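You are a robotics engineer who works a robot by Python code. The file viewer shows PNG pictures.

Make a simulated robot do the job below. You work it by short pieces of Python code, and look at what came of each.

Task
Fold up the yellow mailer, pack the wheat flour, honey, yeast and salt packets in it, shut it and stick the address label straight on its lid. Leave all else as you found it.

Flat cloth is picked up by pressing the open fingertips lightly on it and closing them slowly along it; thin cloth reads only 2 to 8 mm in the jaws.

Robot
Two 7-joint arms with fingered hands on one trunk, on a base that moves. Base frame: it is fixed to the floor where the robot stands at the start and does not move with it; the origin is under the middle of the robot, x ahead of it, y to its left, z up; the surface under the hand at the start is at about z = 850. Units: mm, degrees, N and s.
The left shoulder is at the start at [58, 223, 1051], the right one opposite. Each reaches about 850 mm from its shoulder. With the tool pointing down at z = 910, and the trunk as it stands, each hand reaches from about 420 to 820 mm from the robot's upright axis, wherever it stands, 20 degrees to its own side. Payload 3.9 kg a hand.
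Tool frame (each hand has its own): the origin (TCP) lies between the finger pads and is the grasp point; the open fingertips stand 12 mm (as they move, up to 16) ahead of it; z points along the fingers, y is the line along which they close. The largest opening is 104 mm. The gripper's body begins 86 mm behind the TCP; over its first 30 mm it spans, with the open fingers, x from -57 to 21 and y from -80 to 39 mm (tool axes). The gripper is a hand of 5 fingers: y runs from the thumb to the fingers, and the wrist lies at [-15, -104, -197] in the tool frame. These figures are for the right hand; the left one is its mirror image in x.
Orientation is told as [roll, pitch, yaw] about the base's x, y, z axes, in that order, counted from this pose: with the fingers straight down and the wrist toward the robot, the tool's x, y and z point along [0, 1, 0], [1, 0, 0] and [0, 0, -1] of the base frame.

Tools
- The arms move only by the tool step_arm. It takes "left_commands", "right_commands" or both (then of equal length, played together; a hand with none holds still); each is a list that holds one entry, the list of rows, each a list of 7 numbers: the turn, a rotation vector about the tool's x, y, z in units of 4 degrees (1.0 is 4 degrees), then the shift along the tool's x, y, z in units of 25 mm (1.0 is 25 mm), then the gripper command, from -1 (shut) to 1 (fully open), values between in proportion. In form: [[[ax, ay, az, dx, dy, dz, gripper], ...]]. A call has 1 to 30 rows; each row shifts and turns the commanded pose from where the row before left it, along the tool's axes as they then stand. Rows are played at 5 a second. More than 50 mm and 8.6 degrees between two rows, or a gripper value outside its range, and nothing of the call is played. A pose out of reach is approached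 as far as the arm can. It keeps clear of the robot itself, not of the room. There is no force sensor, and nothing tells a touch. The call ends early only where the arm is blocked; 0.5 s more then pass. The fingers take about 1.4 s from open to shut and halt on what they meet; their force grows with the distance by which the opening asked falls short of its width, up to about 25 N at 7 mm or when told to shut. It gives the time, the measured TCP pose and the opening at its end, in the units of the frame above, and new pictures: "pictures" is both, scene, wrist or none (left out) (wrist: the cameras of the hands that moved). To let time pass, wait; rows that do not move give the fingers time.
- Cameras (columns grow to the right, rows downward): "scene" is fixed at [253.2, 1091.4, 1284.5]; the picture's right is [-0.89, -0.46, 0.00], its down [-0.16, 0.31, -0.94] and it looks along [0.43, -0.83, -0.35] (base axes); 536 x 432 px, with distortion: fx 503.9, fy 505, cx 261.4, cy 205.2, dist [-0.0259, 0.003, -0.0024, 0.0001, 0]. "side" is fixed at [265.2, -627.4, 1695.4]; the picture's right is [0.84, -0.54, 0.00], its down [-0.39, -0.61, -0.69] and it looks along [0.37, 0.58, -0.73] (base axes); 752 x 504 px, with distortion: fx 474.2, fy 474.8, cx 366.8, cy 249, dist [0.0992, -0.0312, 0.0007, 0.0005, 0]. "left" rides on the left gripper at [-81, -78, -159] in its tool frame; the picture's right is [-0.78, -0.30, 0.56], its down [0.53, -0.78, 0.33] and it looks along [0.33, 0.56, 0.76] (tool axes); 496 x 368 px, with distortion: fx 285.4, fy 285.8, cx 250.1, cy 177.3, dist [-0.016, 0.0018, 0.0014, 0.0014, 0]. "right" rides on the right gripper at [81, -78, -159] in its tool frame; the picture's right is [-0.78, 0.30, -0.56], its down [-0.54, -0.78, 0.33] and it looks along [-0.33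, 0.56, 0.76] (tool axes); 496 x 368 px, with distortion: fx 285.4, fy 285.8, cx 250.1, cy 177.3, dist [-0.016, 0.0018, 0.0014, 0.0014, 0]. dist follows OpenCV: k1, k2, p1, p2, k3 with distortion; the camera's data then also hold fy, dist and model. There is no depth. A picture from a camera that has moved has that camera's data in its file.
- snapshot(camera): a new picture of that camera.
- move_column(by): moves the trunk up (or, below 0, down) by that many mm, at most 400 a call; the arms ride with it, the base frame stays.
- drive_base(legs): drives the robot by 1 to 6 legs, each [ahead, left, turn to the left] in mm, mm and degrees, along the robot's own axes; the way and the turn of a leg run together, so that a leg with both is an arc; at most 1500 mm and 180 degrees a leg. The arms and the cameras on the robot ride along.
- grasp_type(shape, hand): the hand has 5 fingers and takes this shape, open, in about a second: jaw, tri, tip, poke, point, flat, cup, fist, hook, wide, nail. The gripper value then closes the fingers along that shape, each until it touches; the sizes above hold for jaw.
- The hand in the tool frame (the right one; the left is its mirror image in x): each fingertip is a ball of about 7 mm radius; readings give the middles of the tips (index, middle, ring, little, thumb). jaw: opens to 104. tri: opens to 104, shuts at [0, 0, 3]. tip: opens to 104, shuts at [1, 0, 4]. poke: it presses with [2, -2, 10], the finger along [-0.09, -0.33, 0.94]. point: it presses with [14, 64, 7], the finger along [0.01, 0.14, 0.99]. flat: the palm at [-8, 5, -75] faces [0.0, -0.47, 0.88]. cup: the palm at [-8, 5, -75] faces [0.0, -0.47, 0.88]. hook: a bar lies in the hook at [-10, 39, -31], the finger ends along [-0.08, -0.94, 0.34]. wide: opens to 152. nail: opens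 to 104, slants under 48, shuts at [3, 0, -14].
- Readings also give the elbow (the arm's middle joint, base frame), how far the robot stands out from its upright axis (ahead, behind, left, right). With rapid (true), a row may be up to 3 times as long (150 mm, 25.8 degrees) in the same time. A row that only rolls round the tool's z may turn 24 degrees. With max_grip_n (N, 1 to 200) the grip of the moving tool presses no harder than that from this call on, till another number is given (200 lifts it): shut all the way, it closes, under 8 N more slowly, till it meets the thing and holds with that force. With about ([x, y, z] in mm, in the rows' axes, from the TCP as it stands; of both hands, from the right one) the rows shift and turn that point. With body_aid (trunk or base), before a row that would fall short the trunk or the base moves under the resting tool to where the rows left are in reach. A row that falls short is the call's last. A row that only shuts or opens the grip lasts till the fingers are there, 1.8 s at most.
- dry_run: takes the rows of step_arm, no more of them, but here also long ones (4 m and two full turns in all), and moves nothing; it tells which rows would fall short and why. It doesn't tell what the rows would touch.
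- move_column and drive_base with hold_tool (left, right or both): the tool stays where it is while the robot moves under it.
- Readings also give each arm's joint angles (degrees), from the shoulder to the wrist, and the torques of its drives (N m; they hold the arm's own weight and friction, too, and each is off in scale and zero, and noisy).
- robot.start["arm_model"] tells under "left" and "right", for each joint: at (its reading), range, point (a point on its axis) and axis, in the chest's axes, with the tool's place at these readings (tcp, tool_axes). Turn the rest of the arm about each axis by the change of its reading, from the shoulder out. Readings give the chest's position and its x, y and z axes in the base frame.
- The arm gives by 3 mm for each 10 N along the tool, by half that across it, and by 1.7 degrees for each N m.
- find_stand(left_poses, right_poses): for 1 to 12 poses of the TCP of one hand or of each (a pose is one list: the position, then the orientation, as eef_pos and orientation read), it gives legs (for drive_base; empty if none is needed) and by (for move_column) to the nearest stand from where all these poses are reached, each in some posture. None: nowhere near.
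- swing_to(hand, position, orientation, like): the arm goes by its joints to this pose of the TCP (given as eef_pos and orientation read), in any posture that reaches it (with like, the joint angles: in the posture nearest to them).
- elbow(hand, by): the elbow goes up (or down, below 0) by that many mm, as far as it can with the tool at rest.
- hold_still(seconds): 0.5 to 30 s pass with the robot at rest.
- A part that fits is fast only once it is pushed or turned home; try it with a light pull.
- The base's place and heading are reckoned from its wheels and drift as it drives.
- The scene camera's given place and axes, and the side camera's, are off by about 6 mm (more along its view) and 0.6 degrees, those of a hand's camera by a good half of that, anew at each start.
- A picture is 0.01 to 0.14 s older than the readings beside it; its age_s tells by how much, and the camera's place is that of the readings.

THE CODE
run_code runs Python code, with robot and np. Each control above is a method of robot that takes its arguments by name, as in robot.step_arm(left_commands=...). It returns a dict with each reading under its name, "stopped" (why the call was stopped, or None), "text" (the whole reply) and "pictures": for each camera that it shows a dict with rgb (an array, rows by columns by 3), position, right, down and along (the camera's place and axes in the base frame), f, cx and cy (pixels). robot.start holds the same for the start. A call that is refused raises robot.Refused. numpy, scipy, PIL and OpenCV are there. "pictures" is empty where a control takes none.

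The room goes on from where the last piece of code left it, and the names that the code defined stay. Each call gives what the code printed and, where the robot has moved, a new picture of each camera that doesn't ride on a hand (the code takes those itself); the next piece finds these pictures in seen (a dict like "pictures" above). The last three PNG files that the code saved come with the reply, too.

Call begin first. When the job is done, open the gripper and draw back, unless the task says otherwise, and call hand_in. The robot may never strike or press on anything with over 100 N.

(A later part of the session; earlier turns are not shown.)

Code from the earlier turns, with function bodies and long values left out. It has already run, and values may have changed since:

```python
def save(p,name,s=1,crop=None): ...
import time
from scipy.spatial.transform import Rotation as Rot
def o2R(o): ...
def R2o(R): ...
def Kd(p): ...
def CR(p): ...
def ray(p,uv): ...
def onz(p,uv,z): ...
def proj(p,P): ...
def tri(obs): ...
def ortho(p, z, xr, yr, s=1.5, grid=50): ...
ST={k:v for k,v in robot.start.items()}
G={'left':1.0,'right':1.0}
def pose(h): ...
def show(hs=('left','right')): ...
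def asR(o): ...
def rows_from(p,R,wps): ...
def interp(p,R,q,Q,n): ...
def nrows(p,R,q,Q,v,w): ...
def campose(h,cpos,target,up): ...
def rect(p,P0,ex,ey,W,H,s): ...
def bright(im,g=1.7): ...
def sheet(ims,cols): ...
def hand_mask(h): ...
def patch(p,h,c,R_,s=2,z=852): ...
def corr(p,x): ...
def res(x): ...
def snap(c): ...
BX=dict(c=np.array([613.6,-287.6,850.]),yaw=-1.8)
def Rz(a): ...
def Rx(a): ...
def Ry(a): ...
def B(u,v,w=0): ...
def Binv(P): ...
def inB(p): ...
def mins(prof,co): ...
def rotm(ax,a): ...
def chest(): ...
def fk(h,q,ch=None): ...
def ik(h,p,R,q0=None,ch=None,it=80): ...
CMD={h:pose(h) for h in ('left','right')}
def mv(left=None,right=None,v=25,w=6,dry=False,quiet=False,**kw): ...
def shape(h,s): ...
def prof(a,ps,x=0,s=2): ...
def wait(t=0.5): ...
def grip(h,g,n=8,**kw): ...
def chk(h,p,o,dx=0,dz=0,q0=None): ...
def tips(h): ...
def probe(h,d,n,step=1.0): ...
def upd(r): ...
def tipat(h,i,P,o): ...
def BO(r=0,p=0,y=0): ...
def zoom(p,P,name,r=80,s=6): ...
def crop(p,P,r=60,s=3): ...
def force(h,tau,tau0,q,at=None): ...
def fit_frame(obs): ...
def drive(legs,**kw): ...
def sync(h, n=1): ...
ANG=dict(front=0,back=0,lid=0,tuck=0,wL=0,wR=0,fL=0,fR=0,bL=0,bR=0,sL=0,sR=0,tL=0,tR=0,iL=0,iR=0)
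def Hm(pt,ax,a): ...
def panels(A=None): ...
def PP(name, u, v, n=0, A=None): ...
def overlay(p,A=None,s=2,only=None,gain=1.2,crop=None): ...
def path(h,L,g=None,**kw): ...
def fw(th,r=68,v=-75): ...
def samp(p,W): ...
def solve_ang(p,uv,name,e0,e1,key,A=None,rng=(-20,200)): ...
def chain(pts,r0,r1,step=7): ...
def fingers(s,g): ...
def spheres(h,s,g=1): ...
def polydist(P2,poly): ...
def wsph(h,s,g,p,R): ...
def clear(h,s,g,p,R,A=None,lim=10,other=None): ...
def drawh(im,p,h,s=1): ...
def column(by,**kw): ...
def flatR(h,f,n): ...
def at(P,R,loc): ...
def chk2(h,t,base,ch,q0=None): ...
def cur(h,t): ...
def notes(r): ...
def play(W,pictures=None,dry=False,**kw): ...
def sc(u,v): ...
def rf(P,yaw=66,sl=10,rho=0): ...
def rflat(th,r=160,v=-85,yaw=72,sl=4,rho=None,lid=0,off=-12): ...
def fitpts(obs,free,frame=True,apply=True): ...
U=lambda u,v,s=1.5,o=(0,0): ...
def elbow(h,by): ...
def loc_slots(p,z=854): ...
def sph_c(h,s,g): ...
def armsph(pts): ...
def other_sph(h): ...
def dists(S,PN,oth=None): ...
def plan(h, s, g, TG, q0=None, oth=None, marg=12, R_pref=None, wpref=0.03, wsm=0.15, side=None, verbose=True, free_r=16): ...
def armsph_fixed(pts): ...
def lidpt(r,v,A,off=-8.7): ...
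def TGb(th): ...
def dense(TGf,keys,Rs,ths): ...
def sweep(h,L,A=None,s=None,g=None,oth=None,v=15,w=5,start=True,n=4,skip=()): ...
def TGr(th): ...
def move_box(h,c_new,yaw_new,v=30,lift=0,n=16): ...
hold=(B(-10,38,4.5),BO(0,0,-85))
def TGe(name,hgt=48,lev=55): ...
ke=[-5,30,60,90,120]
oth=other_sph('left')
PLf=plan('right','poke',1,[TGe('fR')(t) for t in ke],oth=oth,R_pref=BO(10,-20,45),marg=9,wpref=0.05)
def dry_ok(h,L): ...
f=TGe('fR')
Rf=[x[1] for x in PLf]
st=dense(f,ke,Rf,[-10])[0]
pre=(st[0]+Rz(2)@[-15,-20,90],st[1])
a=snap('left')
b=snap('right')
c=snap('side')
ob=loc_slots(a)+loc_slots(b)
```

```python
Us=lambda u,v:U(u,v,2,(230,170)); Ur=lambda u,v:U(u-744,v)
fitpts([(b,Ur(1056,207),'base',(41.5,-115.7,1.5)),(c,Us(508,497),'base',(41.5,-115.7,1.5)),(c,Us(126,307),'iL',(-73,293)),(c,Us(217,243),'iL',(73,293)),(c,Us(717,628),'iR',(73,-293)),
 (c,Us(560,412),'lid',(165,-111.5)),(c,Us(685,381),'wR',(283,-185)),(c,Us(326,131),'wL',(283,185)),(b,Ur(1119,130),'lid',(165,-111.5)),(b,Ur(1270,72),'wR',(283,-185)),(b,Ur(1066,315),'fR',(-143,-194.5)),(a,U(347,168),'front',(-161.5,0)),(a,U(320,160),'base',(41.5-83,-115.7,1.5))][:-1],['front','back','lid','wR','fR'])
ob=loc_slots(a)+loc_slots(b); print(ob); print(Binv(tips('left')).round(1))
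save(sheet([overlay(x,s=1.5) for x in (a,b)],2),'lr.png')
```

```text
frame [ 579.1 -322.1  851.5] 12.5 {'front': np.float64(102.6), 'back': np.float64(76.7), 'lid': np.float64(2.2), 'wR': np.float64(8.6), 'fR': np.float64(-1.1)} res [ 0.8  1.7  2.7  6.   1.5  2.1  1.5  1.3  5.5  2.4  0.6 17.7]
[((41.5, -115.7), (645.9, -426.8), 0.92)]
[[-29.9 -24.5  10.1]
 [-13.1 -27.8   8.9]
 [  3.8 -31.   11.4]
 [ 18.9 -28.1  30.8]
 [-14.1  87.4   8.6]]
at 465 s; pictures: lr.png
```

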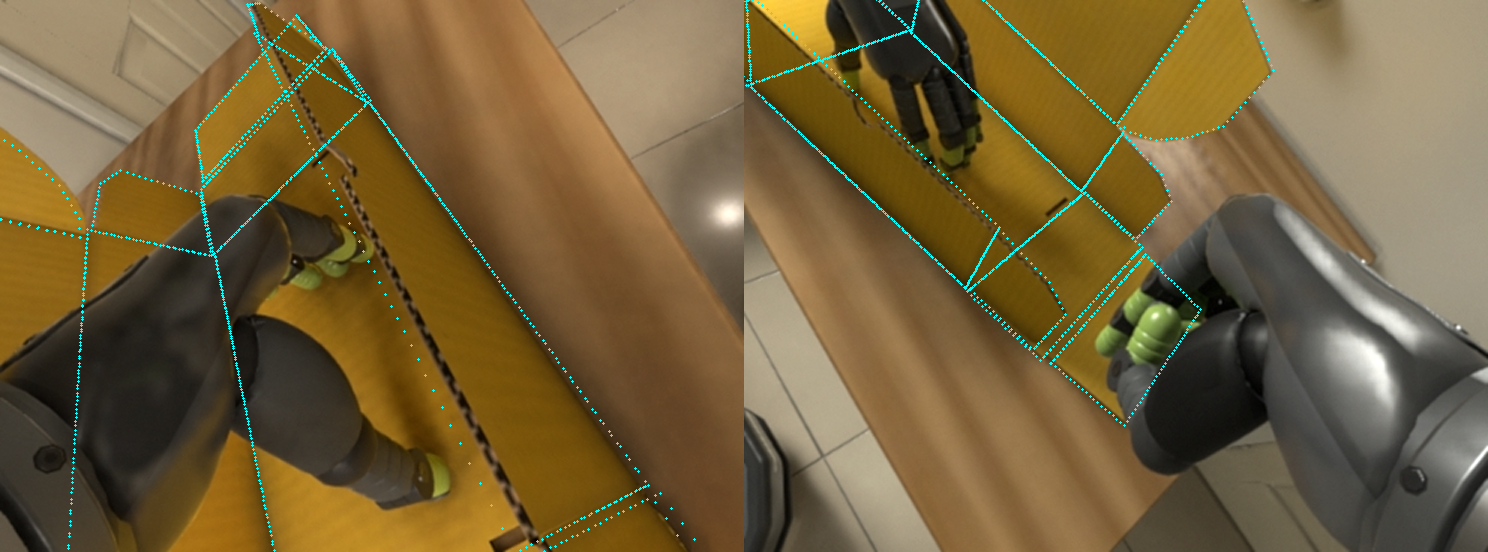

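```python
ANG.update(front=99,fR=0,fL=0)
def TGf(th): A=dict(front=th); return dict(n=th,loc=(2,0,3),P=PP('front',-79-67,-88,8.7,A),A=A)
kf=[104,88,70]
PL=plan('right','poke',1,[TGf(t) for t in kf],oth=other_sph('left'),R_pref=BO(0,-5,60),marg=9,wpref=0.1); R3=[x[1] for x in PL]
st=dense(TGf,kf,R3,[108])[0]; pre=(st[0]+[0,0,50],st[1])
if sweep('right',[pre,st])>2 and dry_ok('right',[pre,st]+dense(TGf,kf,R3,[90,70])):
    mv(right=pre); mv(right=st,v=10)
    path('right',dense(TGf,kf,R3,np.arange(104,71,-3))); wait(1)
    i1=[overlay(snap(h),dict(front=74),s=1.5,only=['front','base','fR']) for h in ('left','right')]
    path('right',dense(TGf,kf,R3,np.arange(77,105,4))); wait(6)
    a=snap('left'); i1+=[overlay(x,dict(front=86),s=1.5,only=['front','base','fR']) for x in (a,snap('right'))]
    save(sheet(i1,2),'lr.png'); print(loc_slots(a))
```

```text
104 [ 547. -421.  919.] [ 3.  2. 51.] e0 q [ 96  39 -67  98  95 -75  -5] elbz1013 [(4.0, 'front', 'index'), (18.0, 'fR', 'thumb'), (46.0, 'other', 'middle')]
88 [ 529. -424.  923.] [ 1.  3. 53.] e0 q [ 97  40 -67 102  95 -77  -4] elbz1018 [(7.0, 'front', 'thumb'), (19.0, 'fR', 'thumb'), (49.0, 'other', 'middle')]
70 [ 508. -429.  922.] [ 1.  1. 55.] e0 q [ 96  44 -66 107  96 -75  -4] elbz1012 [(9.0, 'front', 'thumb'), (19.0, 'fR', 'thumb'), (56.0, 'other', 'middle')]
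sweep right [(0.5, 'front', 'thumb', 1), (13.0, 'fR', 'thumb', 1), (43.9, 'other', 'middle', 1), (52.3, 'base', 'index', 1)]
at 465 s; pictures: none, as the robot has not moved
```

```python
def TGf(th): A=dict(front=th); return dict(n=th,loc=(2,0,3),P=PP('front',-79-69,-90,8.7,A),A=A)
R3=[BO(0,0,82)]*3
st=dense(TGf,kf,R3,[108])[0]; pre=(st[0]+[0,0,50],st[1])
if sweep('right',[pre,st])>2 and dry_ok('right',[pre,st]+dense(TGf,kf,R3,[90,70])):
    mv(right=pre); mv(right=st,v=10)
    path('right',dense(TGf,kf,R3,np.arange(104,71,-3))); wait(1)
    i1=[overlay(snap(h),dict(front=74),s=1.5,only=['front','base','fR']) for h in ('left','right')]
    path('right',dense(TGf,kf,R3,np.arange(77,105,4))); wait(6)
    a=snap('left'); i1+=[overlay(x,dict(front=86),s=1.5,only=['front','base','fR']) for x in (a,snap('right'))]
    save(sheet(i1,2),'lr.png'); print(loc_slots(a))
```

```text
sweep right [(3.4, 'front', 'thumb', 1), (7.7, 'fR', 'thumb', 1), (39.3, 'other', 'middle', 1), (54.2, 'base', 'index', 1)]
  err right [-2.7 -3.5 -2.1] [ 0.3 -0.1 -0.1]
  err right [-2.8 -1.3 -0.9] [ 0.3 -0.1 -0.1]
[((-41.5, -115.7), (566.4, -443.7), 0.87)]
at 483 s; pictures: scene, side, lr.png
```

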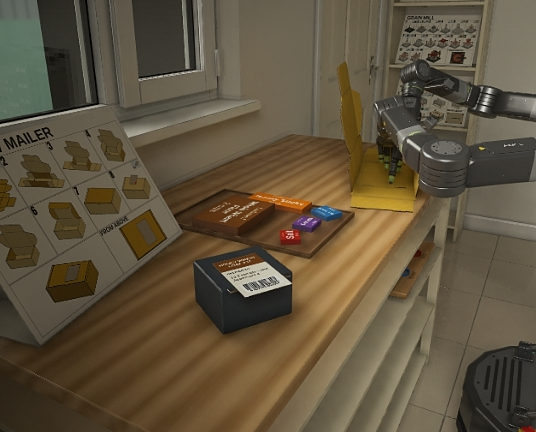

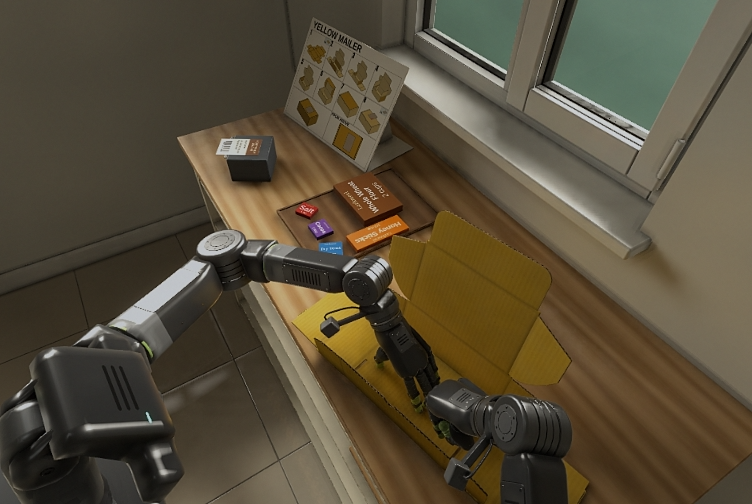

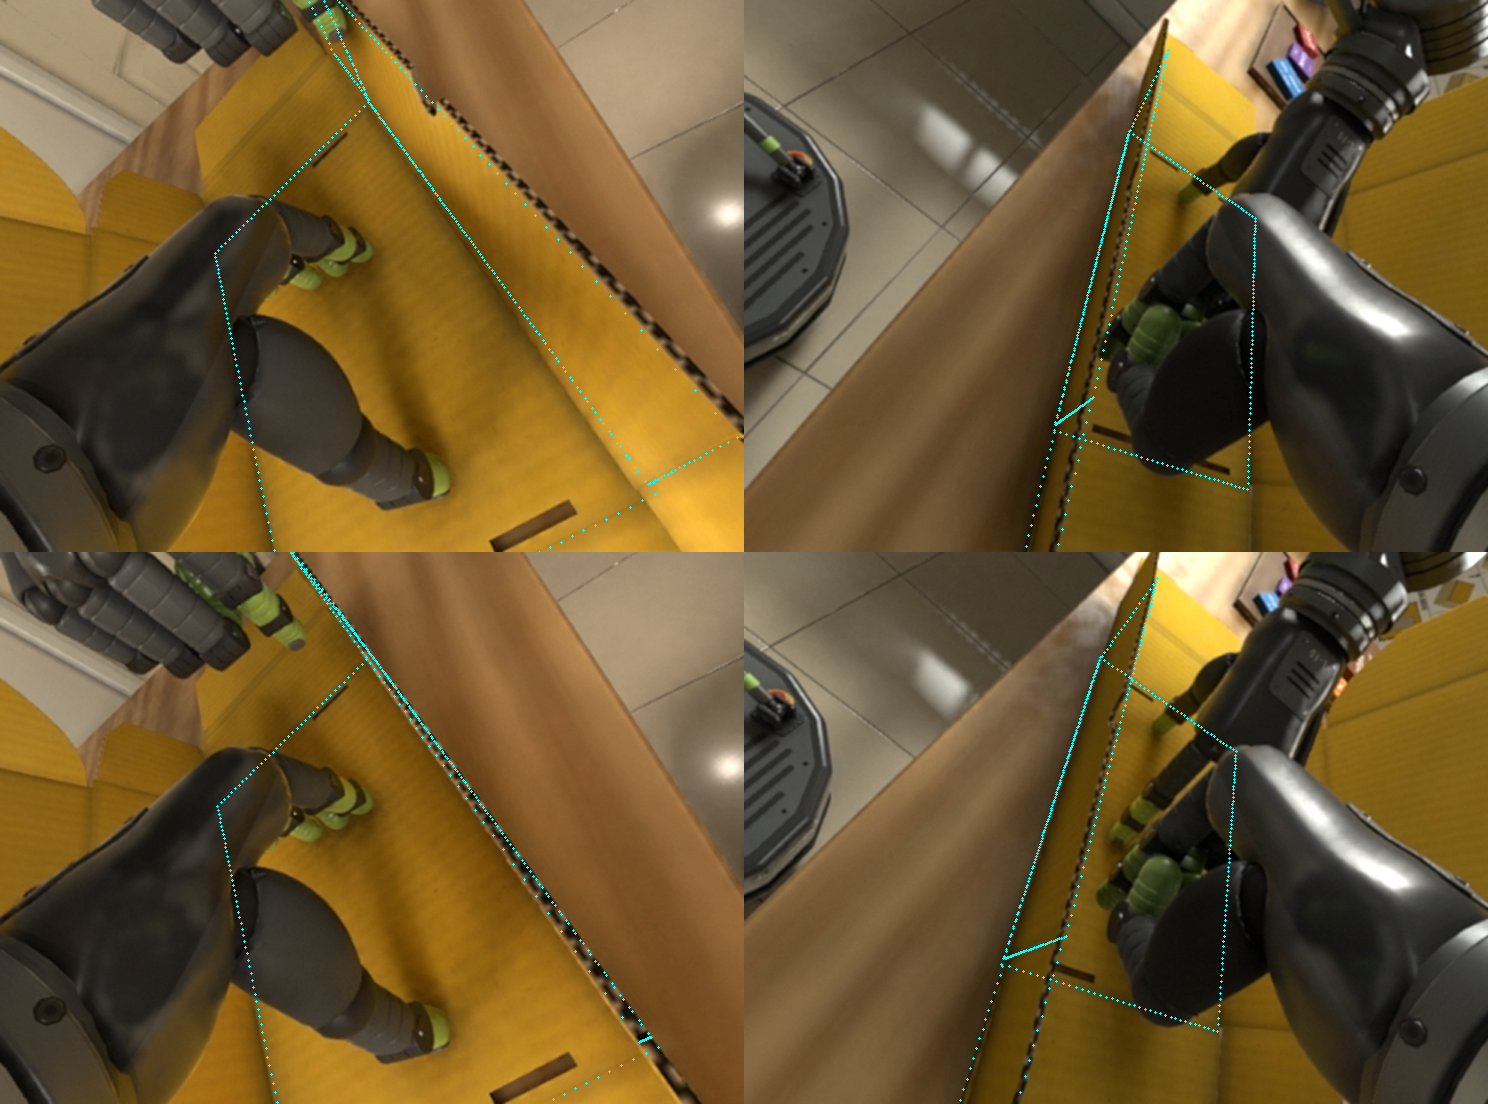

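```python
ANG['front']=85
CMD['right']=(CMD['right'][0]+[-2.3,-2,-1],CMD['right'][1])
mv(right=(CMD['right'][0]+[0,0,50],))
mv(left=(CMD['left'][0]+[0,0,-3],),v=2)
f=TGe('fR',hgt=19,lev=60)
PLf=plan('right','poke',1,[f(t) for t in ke],oth=other_sph('left'),R_pref=BO(-20,-30,70),marg=10,wpref=0.05); Rf=[x[1] for x in PLf]
st=dense(f,ke,Rf,[-9])[0]; pre=(st[0]+Rz(12)@[-15,-20,110],st[1])
if sweep('right',[pre,st])>2 and dry_ok('right',[pre,st]+dense(f,ke,Rf,np.arange(0,121,10))):
    mv(right=pre); mv(right=st,v=12); print(ST['right_elbow'])
    path('right',dense(f,ke,Rf,np.arange(-5,30.1,3.5))); wait(0.5); print(ST['right_elbow'])
    save(sheet([overlay(snap(h),dict(fR=30),s=1.5,only=['front','base','fR']) for h in ('left','right')],2),'lr.png')
```

```text
err right [0.4 1.7 0.3] [-0.2 -0.1 -0.1]
  err left [-0.3 -1.9  9.8] [-0.9 -0.7 -0.3]
-5 [ 524. -519.  873.] [-53. -30.  83.] e0 q [ 18  46  -1 122  99 -44 -83] elbz805 [(10.0, 'fR', 'ring'), (10.0, 'obst3', 'thumb'), (39.0, 'sR', 'thumb')]
30 [ 559. -509.  877.] [-55. -32.  85.] e0 q [ 26  43  -7 114 101 -45 -88] elbz801 [(10.0, 'fR', 'middle'), (11.0, 'obst3', 'cam'), (11.0, 'sR', 'thumb')]
60 [ 580. -486.  878.] [-20. -50.  50.] e0 q [ 47  62 -44 115 103  -7 -48] elbz900 [(8.0, 'fR', 'index'), (11.0, 'sR', 'thumb'), (12.0, 'obst3', 'thumb')]
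90 [ 587. -455.  879.] [ -4. -51.  44.] e0 q [ 56  58 -52 109 126 -13 -60] elbz904 [(6.0, 'fR', 'index'), (13.0, 'sR', 'thumb'), (16.0, 'obst3', 'thumb')]
120 [ 577. -425.  878.] [  8. -47.  50.] e0 q [ 62  51 -52  98 134 -34 -61] elbz898 [(6.0, 'fR', 'index'), (17.0, 'front', 'thumb'), (17.0, 'sR', 'thumb')]
sweep right [(9.3, 'fR', 'index', 1), (9.4, 'obst3', 'thumb', 1), (16.4, 'sR', 'index', 1), (29.0, 'front', 'index', 0)]
  err right [-2.2 -1.1  1.6] [0.2 0.2 0.2]
  err right [-1.2  0.3 -0.3] [0.2 0.1 0.1]
[143.8, -869.4, 949.4]
[178.5, -853.3, 918.8]
at 498 s; pictures: scene, side, lr.png
```

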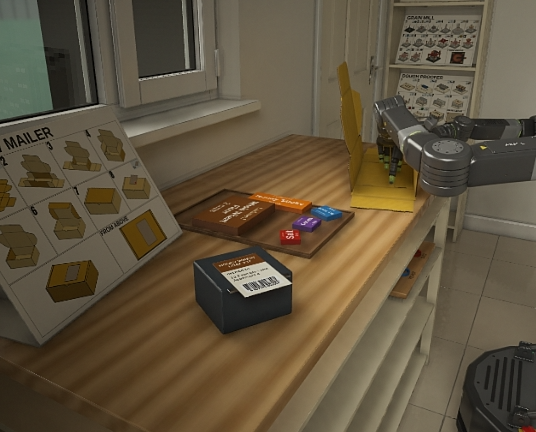

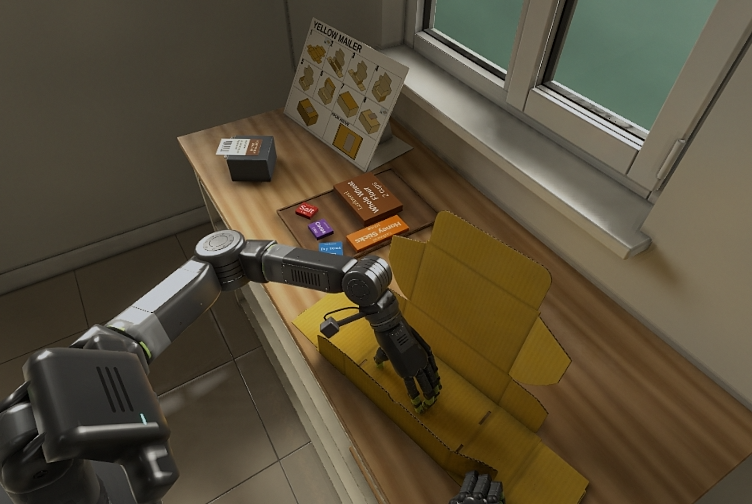

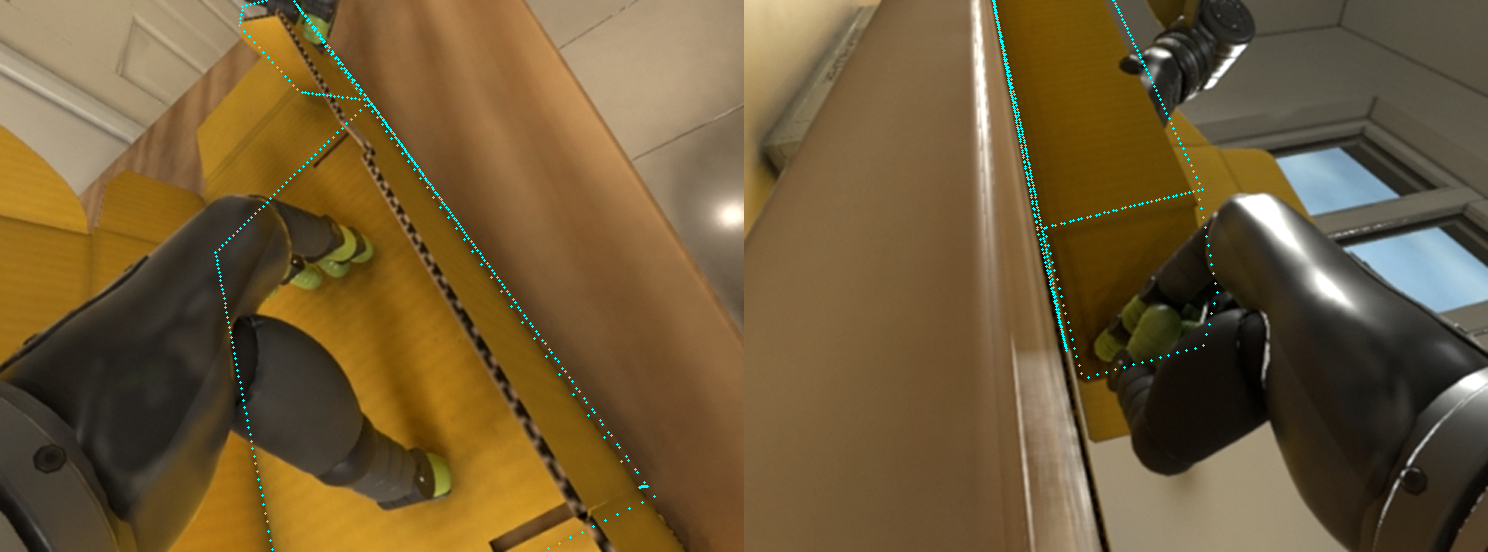

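```python
Rf[2]=BO(-20,-42,62); Rf[3]=BO(-5,-42,58); Rf[4]=BO(8,-42,58)
for t in (30,37,45,52,60,75,90,105,120): print(t,[c for c in clear('right','poke',1,*dense(f,ke,Rf,[t])[0],dict(fR=t,front=90),lim=10)])
sweep('right',dense(f,ke,Rf,np.arange(30,121,5)),skip=('fR',))
path('right',dense(f,ke,Rf,np.arange(32,65.1,2.5))); wait(0.5); print(ST['right_elbow'])
save(sheet([overlay(snap(h),dict(fR=65,front=90),s=1.5,only=['front','base','fR']) for h in ('left','right')],2),'lr.png')
```

```text
30 [(1.5, 'fR', 'index')]
37 [(1.4, 'fR', 'index')]
45 [(1.3, 'fR', 'index'), (6.9, 'fR', 'middle')]
52 [(1.1, 'fR', 'index'), (5.1, 'fR', 'middle')]
60 [(0.9, 'fR', 'index'), (4.5, 'fR', 'middle')]
75 [(0.5, 'fR', 'index'), (4.7, 'fR', 'middle')]
90 [(-0.0, 'fR', 'index'), (6.6, 'fR', 'middle')]
105 [(-0.5, 'fR', 'index'), (9.3, 'fR', 'middle')]
120 [(-0.9, 'fR', 'index')]
sweep right [(10.6, 'obst3', 'cam', 0), (10.6, 'sR', 'thumb', 1), (13.2, 'tR', 'thumb', 1), (15.1, 'base', 'index', 18)]
[231.0, -839.3, 943.6]
at 504 s; pictures: scene, side, lr.png
```

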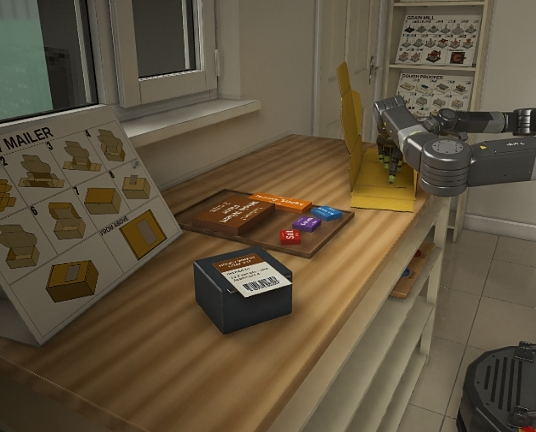

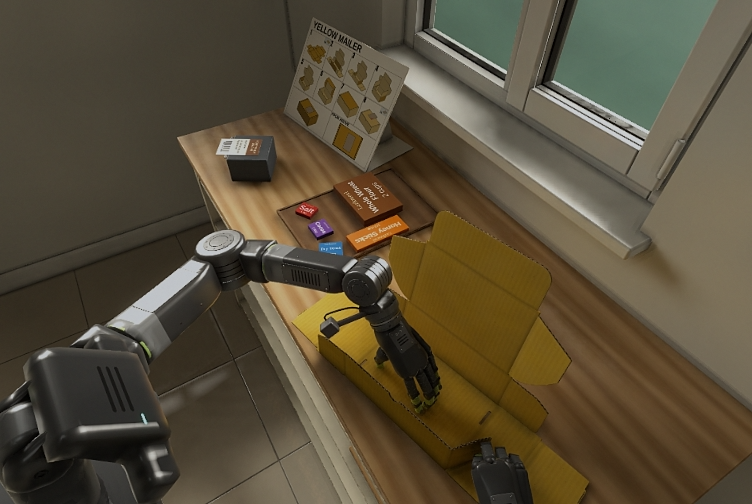

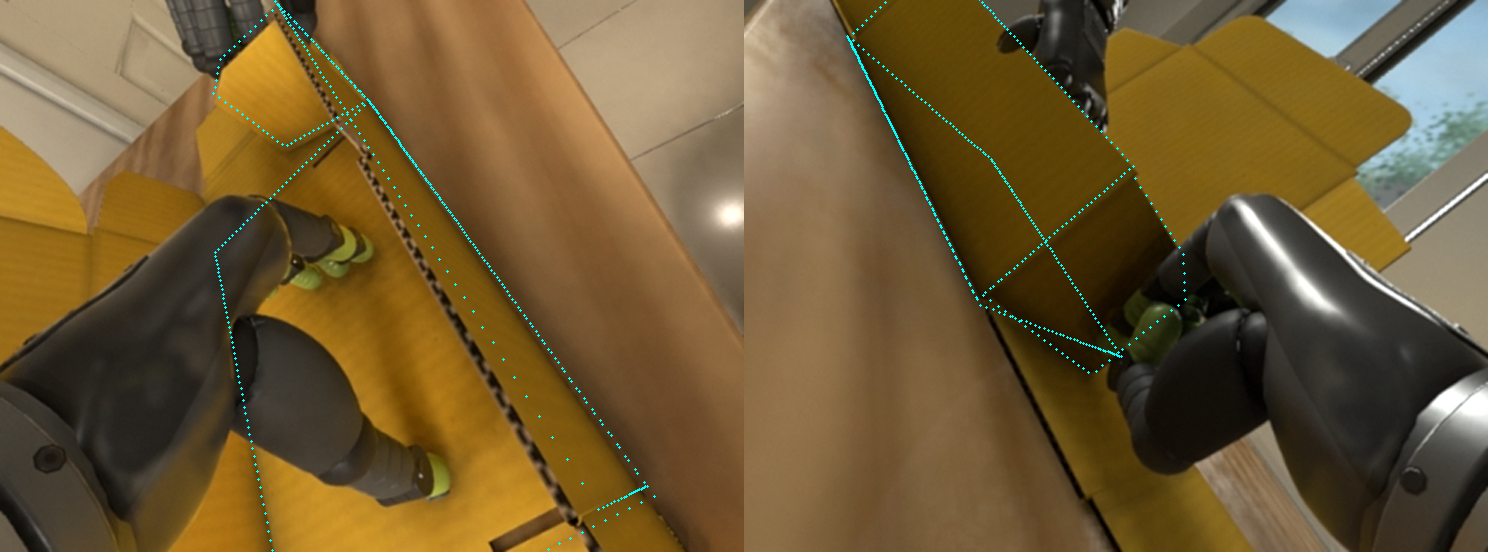

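```python
def gam(im,g=0.55): return (255*(np.asarray(im)/255.)**g).astype(np.uint8)
b=snap('right'); a=snap('left')
save(sheet([gam(crop(b,tips('right')[0],70,4.5)),gam(crop(a,tips('right')[0],70,4.5))],2),'z.png'); print(Binv(tips('right')[0]),ST['right_fingertips'][0],Binv(f(65)['P']))
```

```text
[ -29.48679803 -151.9921649    26.05408567] [2.0, 3.7, 3.8] [ -30.147206   -153.24197345   24.64664257]
at 506 s; pictures: z.png
```

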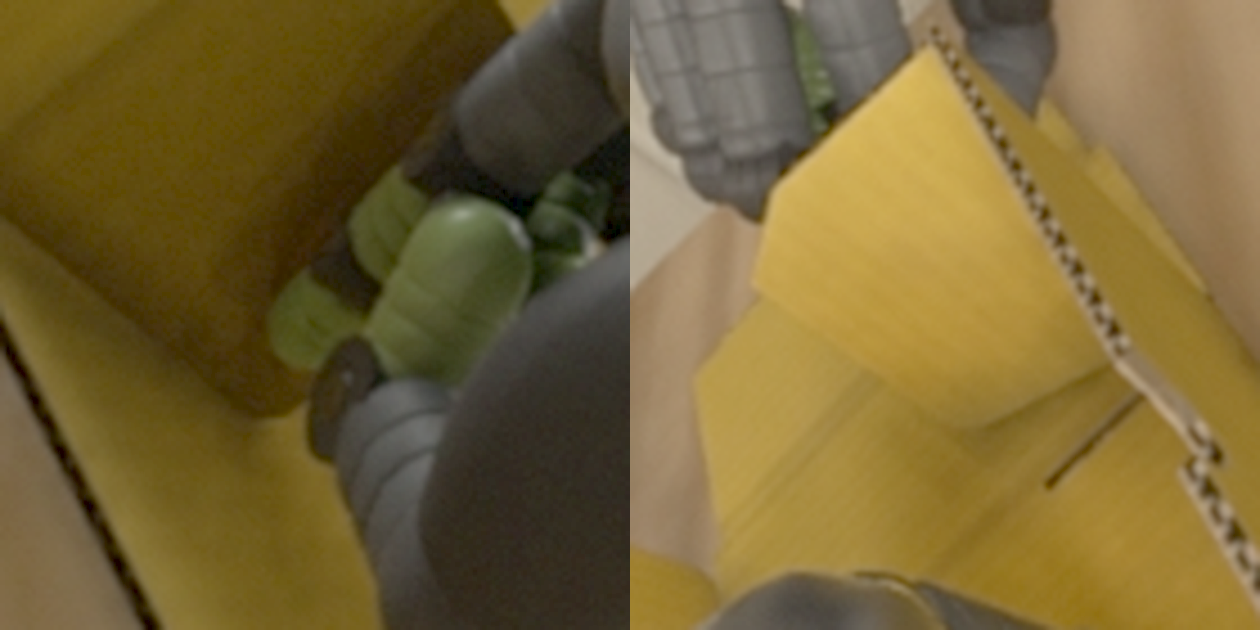

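```python
def f2(th):
    A=dict(fR=th,front=90); return dict(n=th,loc=(2,1.5,3),P=PP('fR',-79-np.interp(th,[65,85],[23,31]),-180,-8.7,A),A=A)
path('right',dense(f2,ke,Rf,np.arange(67,118.1,3))); wait(1.5); print(ST['right_elbow'],ST['right_fingertips'][0])
i1=[overlay(snap(h),dict(fR=118,front=90),s=1.5,only=['front','base','fR']) for h in ('left','right')]
path('right',dense(f2,ke,Rf,np.arange(113,54,-5))); wait(3)
a=snap('left');i1+=[overlay(x,dict(fR=85,front=88),s=1.5,only=['front','base','fR']) for x in (a,snap('right'))]
save(sheet(i1,2),'lr.png')
```

```text
[290.1, -797.5, 938.7] [3.9, -7.7, -0.3]
at 519 s; pictures: scene, side, lr.png
```

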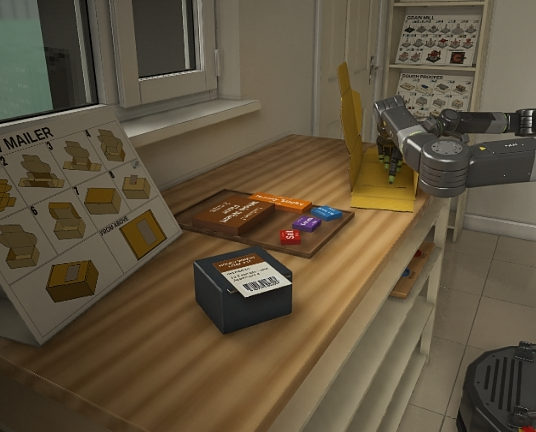

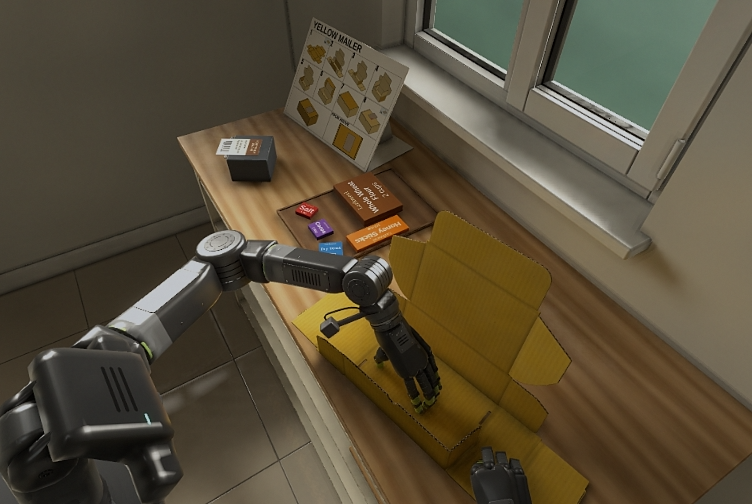

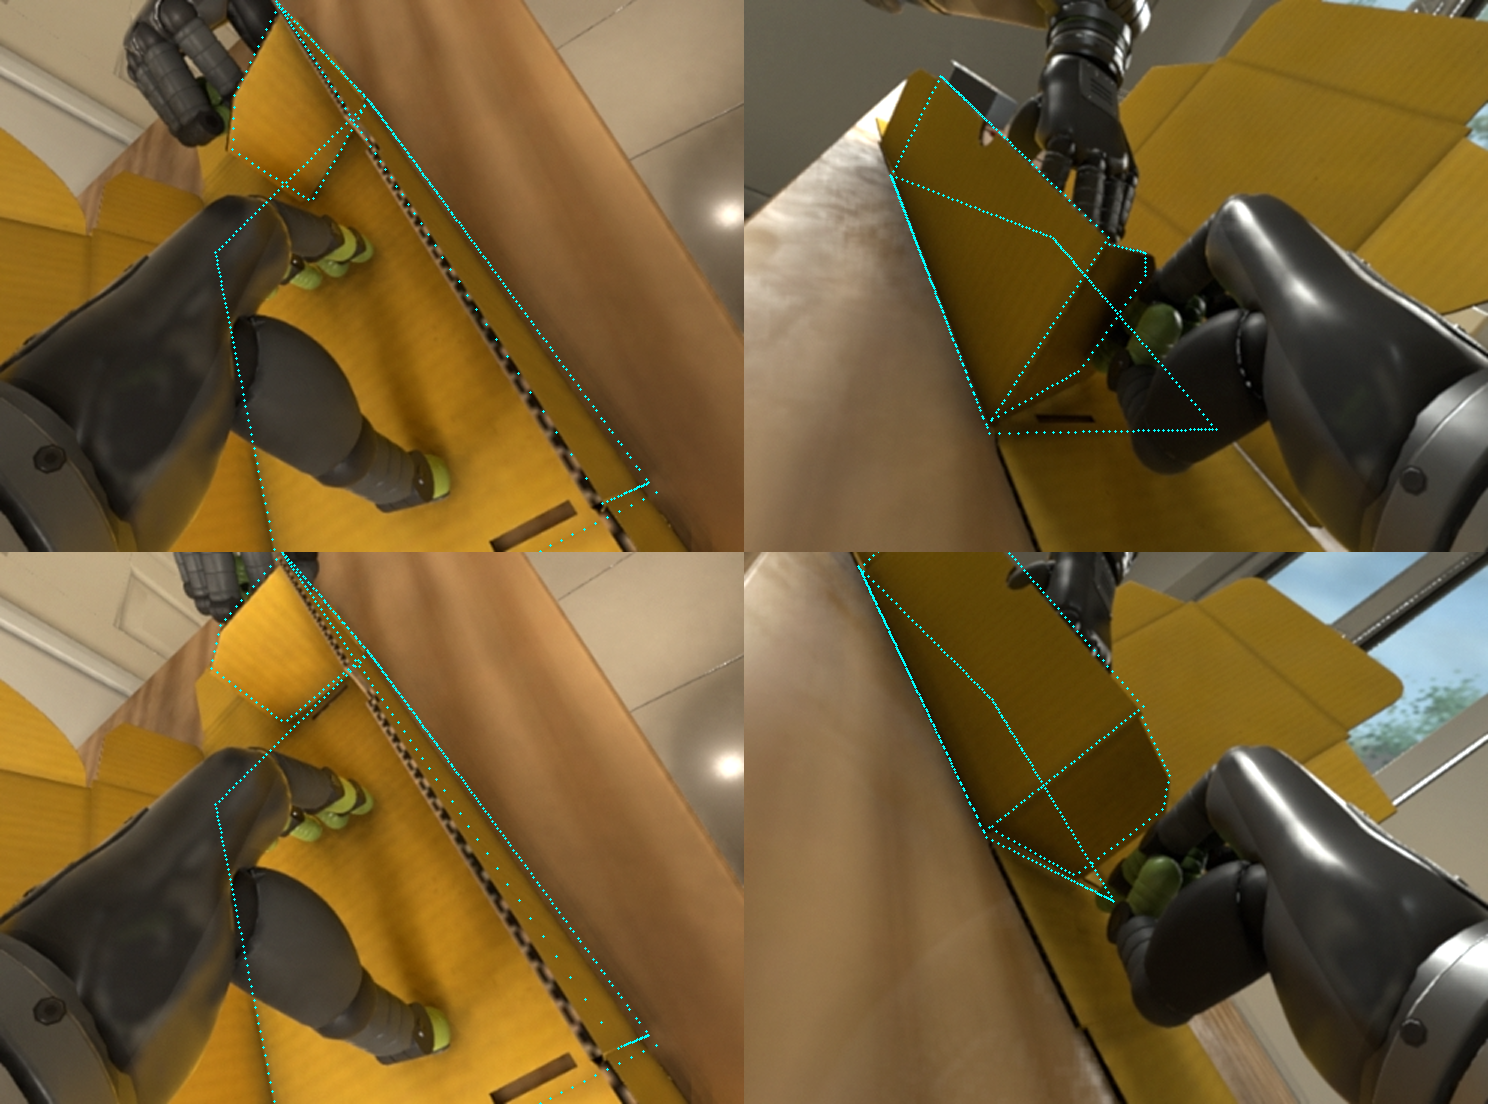

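```python
ANG.update(front=91,fR=86)
mv(right=(CMD['right'][0]+Rz(12)@[0,-40,50],),v=12); mv(right=(B(40,-270,110),BO(35,-5,35)))
def fb(th,hgt=28):
    A=dict(bR=th,back=np.interp(th,[-5,25,90,120],[77,87,85,82])); return dict(n=th,loc=(2,0,3),P=PP('bR',79+hgt,-180,-8.7,A),A=A)
for Rp in (BO(45,-5,30),BO(20,-20,60)):
    PLb=plan('right','poke',1,[fb(t) for t in ke[::-1]],oth=other_sph('left'),R_pref=Rp,marg=10,wpref=0.05)[::-1]
    if Rp[0,0]==BO(45,-5,30)[0,0]: PLb1=PLb
```

```text
err right [ 0.3 -1.1 -0.5] [-0.2  0.3  0.3]
  err right [-0.1  0.6  0.3] [0.1 0.1 0. ]
120 [ 625. -410.  891.] [-29.  38. 130.] e0 q [ 101   29  -76   90   88  -81 -100] elbz1026 [(8.0, 'bR', 'index'), (10.0, 'fR', 'thumb'), (15.0, 'front', 'palm')]
90 [ 628. -441.  889.] [-13.  37. 111.] e0 q [106  23 -83  78  89 -90 -76] elbz1055 [(-2.0, 'bR', 'thumb'), (0.0, 'fR', 'thumb'), (24.0, 'other', 'palm')]
60 [ 646. -465.  885.] [-30.  68.  77.] e0 q [ 115   10 -106   77   73  -93  -49] elbz1096 [(7.0, 'bR', 'thumb'), (9.0, 'fR', 'thumb'), (11.0, 'base', 'middle')]
30 [ 673. -478.  883.] [-23.  69. 101.] e0 q [ 115   17 -106   82   70  -85  -66] elbz1094 [(6.0, 'bR', 'index'), (6.0, 'back', 'little'), (6.0, 'fR', 'palm')]
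-5 [ 712. -474.  879.] [-34.  53. 127.] e0 q [ 117   31 -107   81   94  -57 -113] elbz1096 [(6.0, 'bR', 'index'), (14.0, 'back', 'little'), (14.0, 'sR', 'middle')]
120 [ 625. -410.  891.] [-18.  33. 156.] e0 q [ 109   25  -88   76  106  -87 -127] elbz1068 [(9.0, 'bR', 'middle'), (10.0, 'fR', 'palm'), (18.0, 'front', 'palm')]
90 [ 628. -445.  889.] [-63.  -4. 149.] e0 q [  87   28  -61   46  138 -101 -157] elbz959 [(4.0, 'fR', 'middle'), (9.0, 'obst3', 'cam'), (14.0, 'bR', 'index')]
60 [ 645. -470.  887.] [-67.   5. 140.] e0 q [  75   31  -38   59  119  -95 -154] elbz912 [(3.0, 'bR', 'index'), (10.0, 'obst3', 'cam'), (25.0, 'fR', 'middle')]
30 [ 672. -482.  885.] [-69.  13. 113.] e0 q [  64   38  -32   84  101  -67 -135] elbz876 [(5.0, 'bR', 'index'), (11.0, 'obst3', 'cam'), (24.0, 'iR', 'cam')]
-5 [ 712. -476.  880.] [-64.  11. 109.] e0 q [  71   34  -38   75   98  -66 -129] elbz897 [(8.0, 'bR', 'index'), (20.0, 'obst3', 'cam'), (23.0, 'iR', 'cam')]
at 526 s; pictures: scene, side
```

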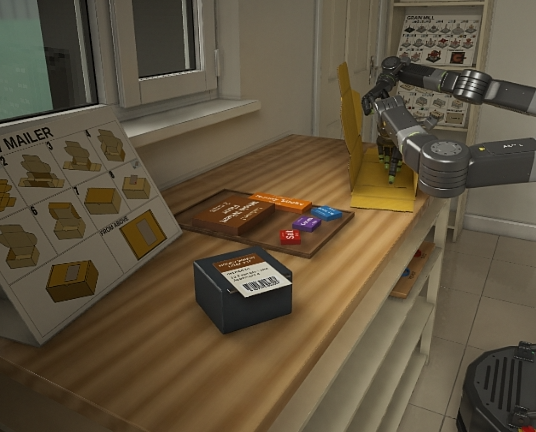

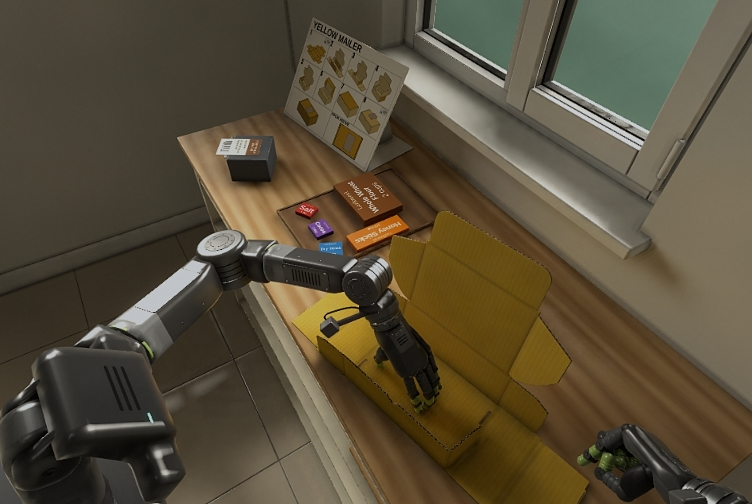

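```python
def gridplan(h,s,g,TG,R_pref,span=55,N=1500,oth=None,marg=12,free_r=16,wpref=0.03,wsm=0.12,seed=0,keep=60,q0=None,skip=(),jm=10):
    rs=np.random.RandomState(seed); rv=rs.normal(size=(N,3)); rv*=(span*rs.rand(N)**(1/3)/np.linalg.norm(rv,axis=1))[:,None]; rv[0]=0
    Rs=Rot.from_rotvec(rv,degrees=True).as_matrix()@R_pref; S0_,Nn=sph_c(h,s,g); C=[]
    if oth is None: oth=other_sph('left' if h=='right' else 'right')
    for t in TG:
        loc=np.array(t['loc'],float); dl=np.linalg.norm(S0_[:,:3]-loc,axis=1); idx=np.where(dl>free_r)[0][::2]; mg=np.clip((dl[idx]-free_r)*0.4,0,marg)
        W=t['P']+np.einsum('nij,kj->nki',Rs,S0_[idx,:3]-loc); S=np.c_[W.reshape(-1,3),np.tile(S0_[idx,3],N)]
        o=oth[np.linalg.norm(oth[:,:3]-t['P'],axis=1)<260][::2]
        PN={k:v for k,v in panels(t.get('A')).items() if k not in skip}
        D=dists(S,PN,o if len(o) else None); d=np.min(list(D.values()),axis=0).reshape(N,-1)
        c=np.maximum(mg-d,0).max(1)*2+np.maximum(mg-d,0).sum(1)*0.2+np.linalg.norm(rv,axis=1)*wpref
        C.append(c)
    C=np.array(C); Q=Rot.from_matrix(Rs).as_quat(); ang=np.degrees(2*np.arccos(np.clip(np.abs(Q@Q.T),0,1))); Tm=wsm*ang+0.002*ang**2
    checked={}
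    for it in range(40):
        acc=C[0].copy(); bp=[]
        for k in range(1,len(TG)): M=acc[:,None]+Tm; bp.append(M.argmin(0)); acc=M.min(0)+C[k]
        i=[int(acc.argmin())]
        for b_ in bp[::-1]: i.append(int(b_[i[-1]]))
        i=i[::-1]; ok=True
        for k,j in enumerate(i):
            if (k,j) not in checked:
                t=TG[k]; checked[k,j]=ik(h,t['P']-Rs[j]@np.array(t['loc'],float),Rs[j],q0=q0 if q0 is not None else [90,40,-60,80,90,-65,0],it=50)
                r=checked[k,j]
                if r[1]>1 or r[3]<jm: C[k][ang[j]<12]+=15; C[k,j]+=100; ok=False
        if ok: break
    out=[]
    for k,j in enumerate(i):
        t=TG[k]; R=Rs[j]; loc=np.array(t['loc'],float); p=t['P']-R@loc; out.append((p,R)); far=np.linalg.norm(S0_[:,:3]-loc,axis=1)>free_r+6
        D=dists(np.c_[p+S0_[:,:3]@R.T,S0_[:,3]][far],panels(t.get('A')),oth); w=sorted((round(float(d.min())),kk,str(Nn[far][d.argmin()])) for kk,d in D.items())[:3]; r=checked[k,j]
        print(t.get('n',''),p.round(),R2o(Rz(-BX['yaw'])@R).round(),'e%.0f m%.0f'%(r[1],r[3]),r[0].round().astype(int),'elb',r[4][3].round(),w)
    return out
def fb(th):
    A=dict(bR=th,back=np.interp(th,[-5,25,90,120],[77,87,85,82])); return dict(n=th,loc=(2,0,3),P=PP('bR',79+np.interp(th,[35,100],[26,50]),-179,-8.7,A),A=A)
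t0_=time.time(); PLb=gridplan('right','poke',1,[fb(t) for t in ke],BO(40,-10,35),marg=10); print(time.time()-t0_)
```

```text
-5 [ 715. -478.  875.] [ 57. -20.  19.] e0 m21 [ 81  16 -18  23 101 -83 -33] elb [ 395. -642.  934.] [(5, 'bR', 'index'), (9, 'obst3', 'little'), (22, 'iR', 'palm')]
30 [ 676. -484.  880.] [ 57. -15.  17.] e0 m37 [ 70  26 -23  52 105 -78 -14] elb [ 355. -690.  883.] [(8, 'bR', 'thumb'), (11, 'iR', 'little'), (14, 'obst3', 'little')]
60 [ 649. -471.  891.] [ 57. -15.  17.] e0 m41 [ 65  29 -24  65 105 -74  -6] elb [ 336. -707.  867.] [(17, 'bR', 'thumb'), (22, 'iR', 'little'), (23, 'tR', 'little')]
90 [ 632. -446.  904.] [ 57. -15.  17.] e0 m45 [ 63  30 -25  73 105 -70   0] elb [ 330. -710.  861.] [(17, 'bR', 'index'), (19, 'wR', 'palm'), (23, 'fR', 'thumb')]
120 [ 632. -414.  910.] [53. -6.  7.] e0 m58 [ 70  37 -42  86  96 -57  25] elb [ 329. -742.  897.] [(10, 'fR', 'thumb'), (11, 'bR', 'index'), (11, 'wR', 'palm')]
7.897961139678955
at 526 s; pictures: none, as the robot has not moved
```

```python
Rb=[x[1] for x in PLb]
def fb0(th):
    t=fb(th)
    if th<0: t['P']=t['P']+[0,0,3]
    return t
st=dense(fb0,ke,Rb,[-8])[0]; pre=(st[0]+Rz(12)@[0,-55,10],st[1]); pre0=(st[0]+Rz(12)@[-30,-90,50],st[1])
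if sweep('right',[pre0,pre,st])>2 and dry_ok('right',[pre0,pre,st]+dense(fb,ke,Rb,np.arange(0,121,10))):
    mv(right=pre0); print(ST['right_elbow']); mv(right=pre,v=15); print(ST['right_elbow']); mv(right=st,v=10); print(ST['right_elbow'])
    i1=[overlay(snap(h),s=1.5,only=['back','base','bR']) for h in ('left','right')]
    path('right',dense(fb,ke,Rb,np.arange(-4,60.1,3.2))); wait(0.5); print(ST['right_elbow'],ST['right_fingertips'][0])
    i1+=[overlay(snap(h),fb(60)['A'],s=1.5,only=['back','base','bR']) for h in ('left','right')]
    save(sheet(i1,2),'lr.png')
```

```text
sweep right [(1.3, 'bR', 'thumb', 2), (11.0, 'obst3', 'little', 2), (23.4, 'sR', 'index', 2), (24.5, 'iR', 'palm', 2)]
at 526 s; pictures: none, as the robot has not moved
```

```python
def fb(th):
    A=dict(bR=th,back=np.interp(th,[-5,25,90,120],[77,87,85,82])); return dict(n=th,loc=(2,0,3),P=PP('bR',79+np.interp(th,[35,100],[28,50]),-np.interp(th,[0,40],[183,179]),-8.7,A),A=A)
st=dense(fb,ke,Rb,[-6])[0]; pre=(st[0]+Rz(12)@[0,-55,10],st[1]); pre0=(st[0]+Rz(12)@[-30,-90,50],st[1])
if sweep('right',[pre0,pre,st])>2 and dry_ok('right',[pre0,pre,st]+dense(fb,ke,Rb,np.arange(0,121,10))):
    mv(right=pre0); print(ST['right_elbow']); mv(right=pre,v=15); print(ST['right_elbow']); mv(right=st,v=10); print(ST['right_elbow'])
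    i1=[overlay(snap(h),s=1.5,only=['back','base','bR']) for h in ('left','right')]
    path('right',dense(fb,ke,Rb,np.arange(-4,60.1,3.2))); wait(0.5); print(ST['right_elbow'],ST['right_fingertips'][0])
    i1+=[overlay(snap(h),fb(60)['A'],s=1.5,only=['back','base','bR']) for h in ('left','right')]
    save(sheet(i1,2),'lr.png')
```

```text
sweep right [(5.7, 'bR', 'index', 2), (10.3, 'obst3', 'little', 2), (22.2, 'sR', 'index', 2), (25.1, 'iR', 'palm', 2)]
DRY right hand would fall short: row 1, 2, 3 (row 1: joint 4 at its end (1 is at the shoulder); short by 48.0 mm and 29.0 degrees; another posture of the arm reaches the last pose; with body_aid the robot looks for a place from which the rows are in reach)
right fingertips at the last pose, as now bent (base frame): [[630.0, -411.0, 910.0], [640.0, -457.0, 931.0], [643.0, -473.0, 923.0], [647.0, -485.
at 528 s; pictures: scene, side
```

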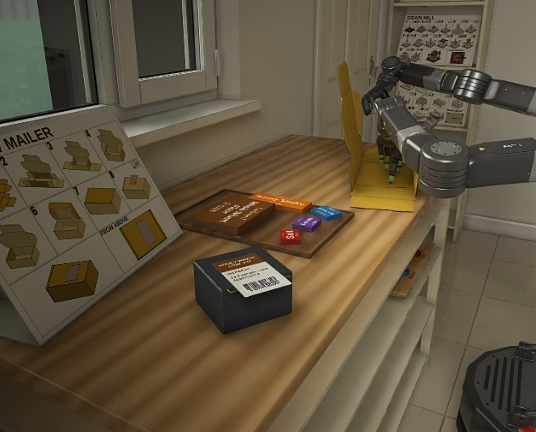

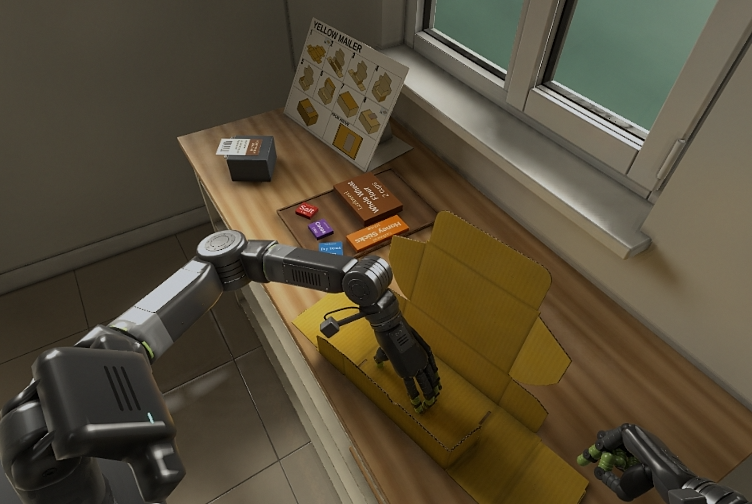

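```python
hp=CMD['left']
mv(left=(hp[0]+[0,0,22],),v=6,quiet=True)
drive([[55,-25,0]],hold_tool='both')
for h in CMD: print(h,(pose(h)[0]-CMD[h][0]).round(1))
a=snap('left'); b=snap('right'); ob=loc_slots(a)+loc_slots(b); print(ob)
if len(ob)>=2: fit_frame(ob)
hold=(B(-5,38,2),BO(0,0,-88)); print(clear('left','jaw',1,*hold,lim=20))
mv(left=(hold[0]+[0,0,20],hold[1]),v=10); mv(left=hold,v=4); wait()
save(sheet([overlay(snap(h),s=1.5) for h in ('left','right')],2),'lr.png')
st=dense(fb,ke,Rb,[-6])[0]; pre=(st[0]+Rz(12)@[0,-55,10],st[1]); pre0=(st[0]+Rz(12)@[-30,-90,50],st[1])
print(sweep('right',[pre0,pre,st]), dry_ok('right',interp(*CMD['right'],*pre0,5)+[pre,st]+dense(fb,ke,Rb,np.arange(0,121,10))))
```

```text
base [ 2.580e+01 -3.303e+02 -3.000e-01]
left [-1.5  0.4  1. ]
right [ 0.2 -0.4 -0.6]
[((41.5, -115.7), (646.6, -428.3), 0.95)]
[(-9.2, 'table', 'middle'), (-8.2, 'table', 'index'), (-8.0, 'base', 'ring'), (-7.4, 'base', 'thumb'), (-7.2, 'table', 'thumb'), (-6.4, 'base', 'index'), (-5.4, 'base', 'middle'), (-5.2, 'table', 'ring'), (11.0, 'base', 'little'), (13.8, 'table', 'little'), (16.6, 'sL', 'thumb')]
  err left [-3.1 -0.7  1.2] [-0.1  0.2 -0.3]
  err left [-2.  -0.6  9.7] [-1.1 -0.6 -0.3]
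sweep right [(5.7, 'bR', 'index', 2), (10.3, 'obst3', 'little', 2), (22.2, 'sR', 'index', 2), (25.1, 'iR', 'palm', 2)]
DRY right hand would fall short: row 2, 3, 4, 5, 6, 7 (row 2: the arm is stretched; short by 10.0 mm and 5.0 degrees; another posture of the arm reaches the last pose; with body_aid the robot looks for a place from which the rows are in reach)
right fingertips at the last pose, as now bent (base frame): [[629.0, -411.0, 911.0], [638.0, -457.0, 932.0], [642.0, -473.0, 924.0], [645.0, -485.0, 918.0], [6
5.7 False
at 536 s; pictures: scene, side, lr.png
```

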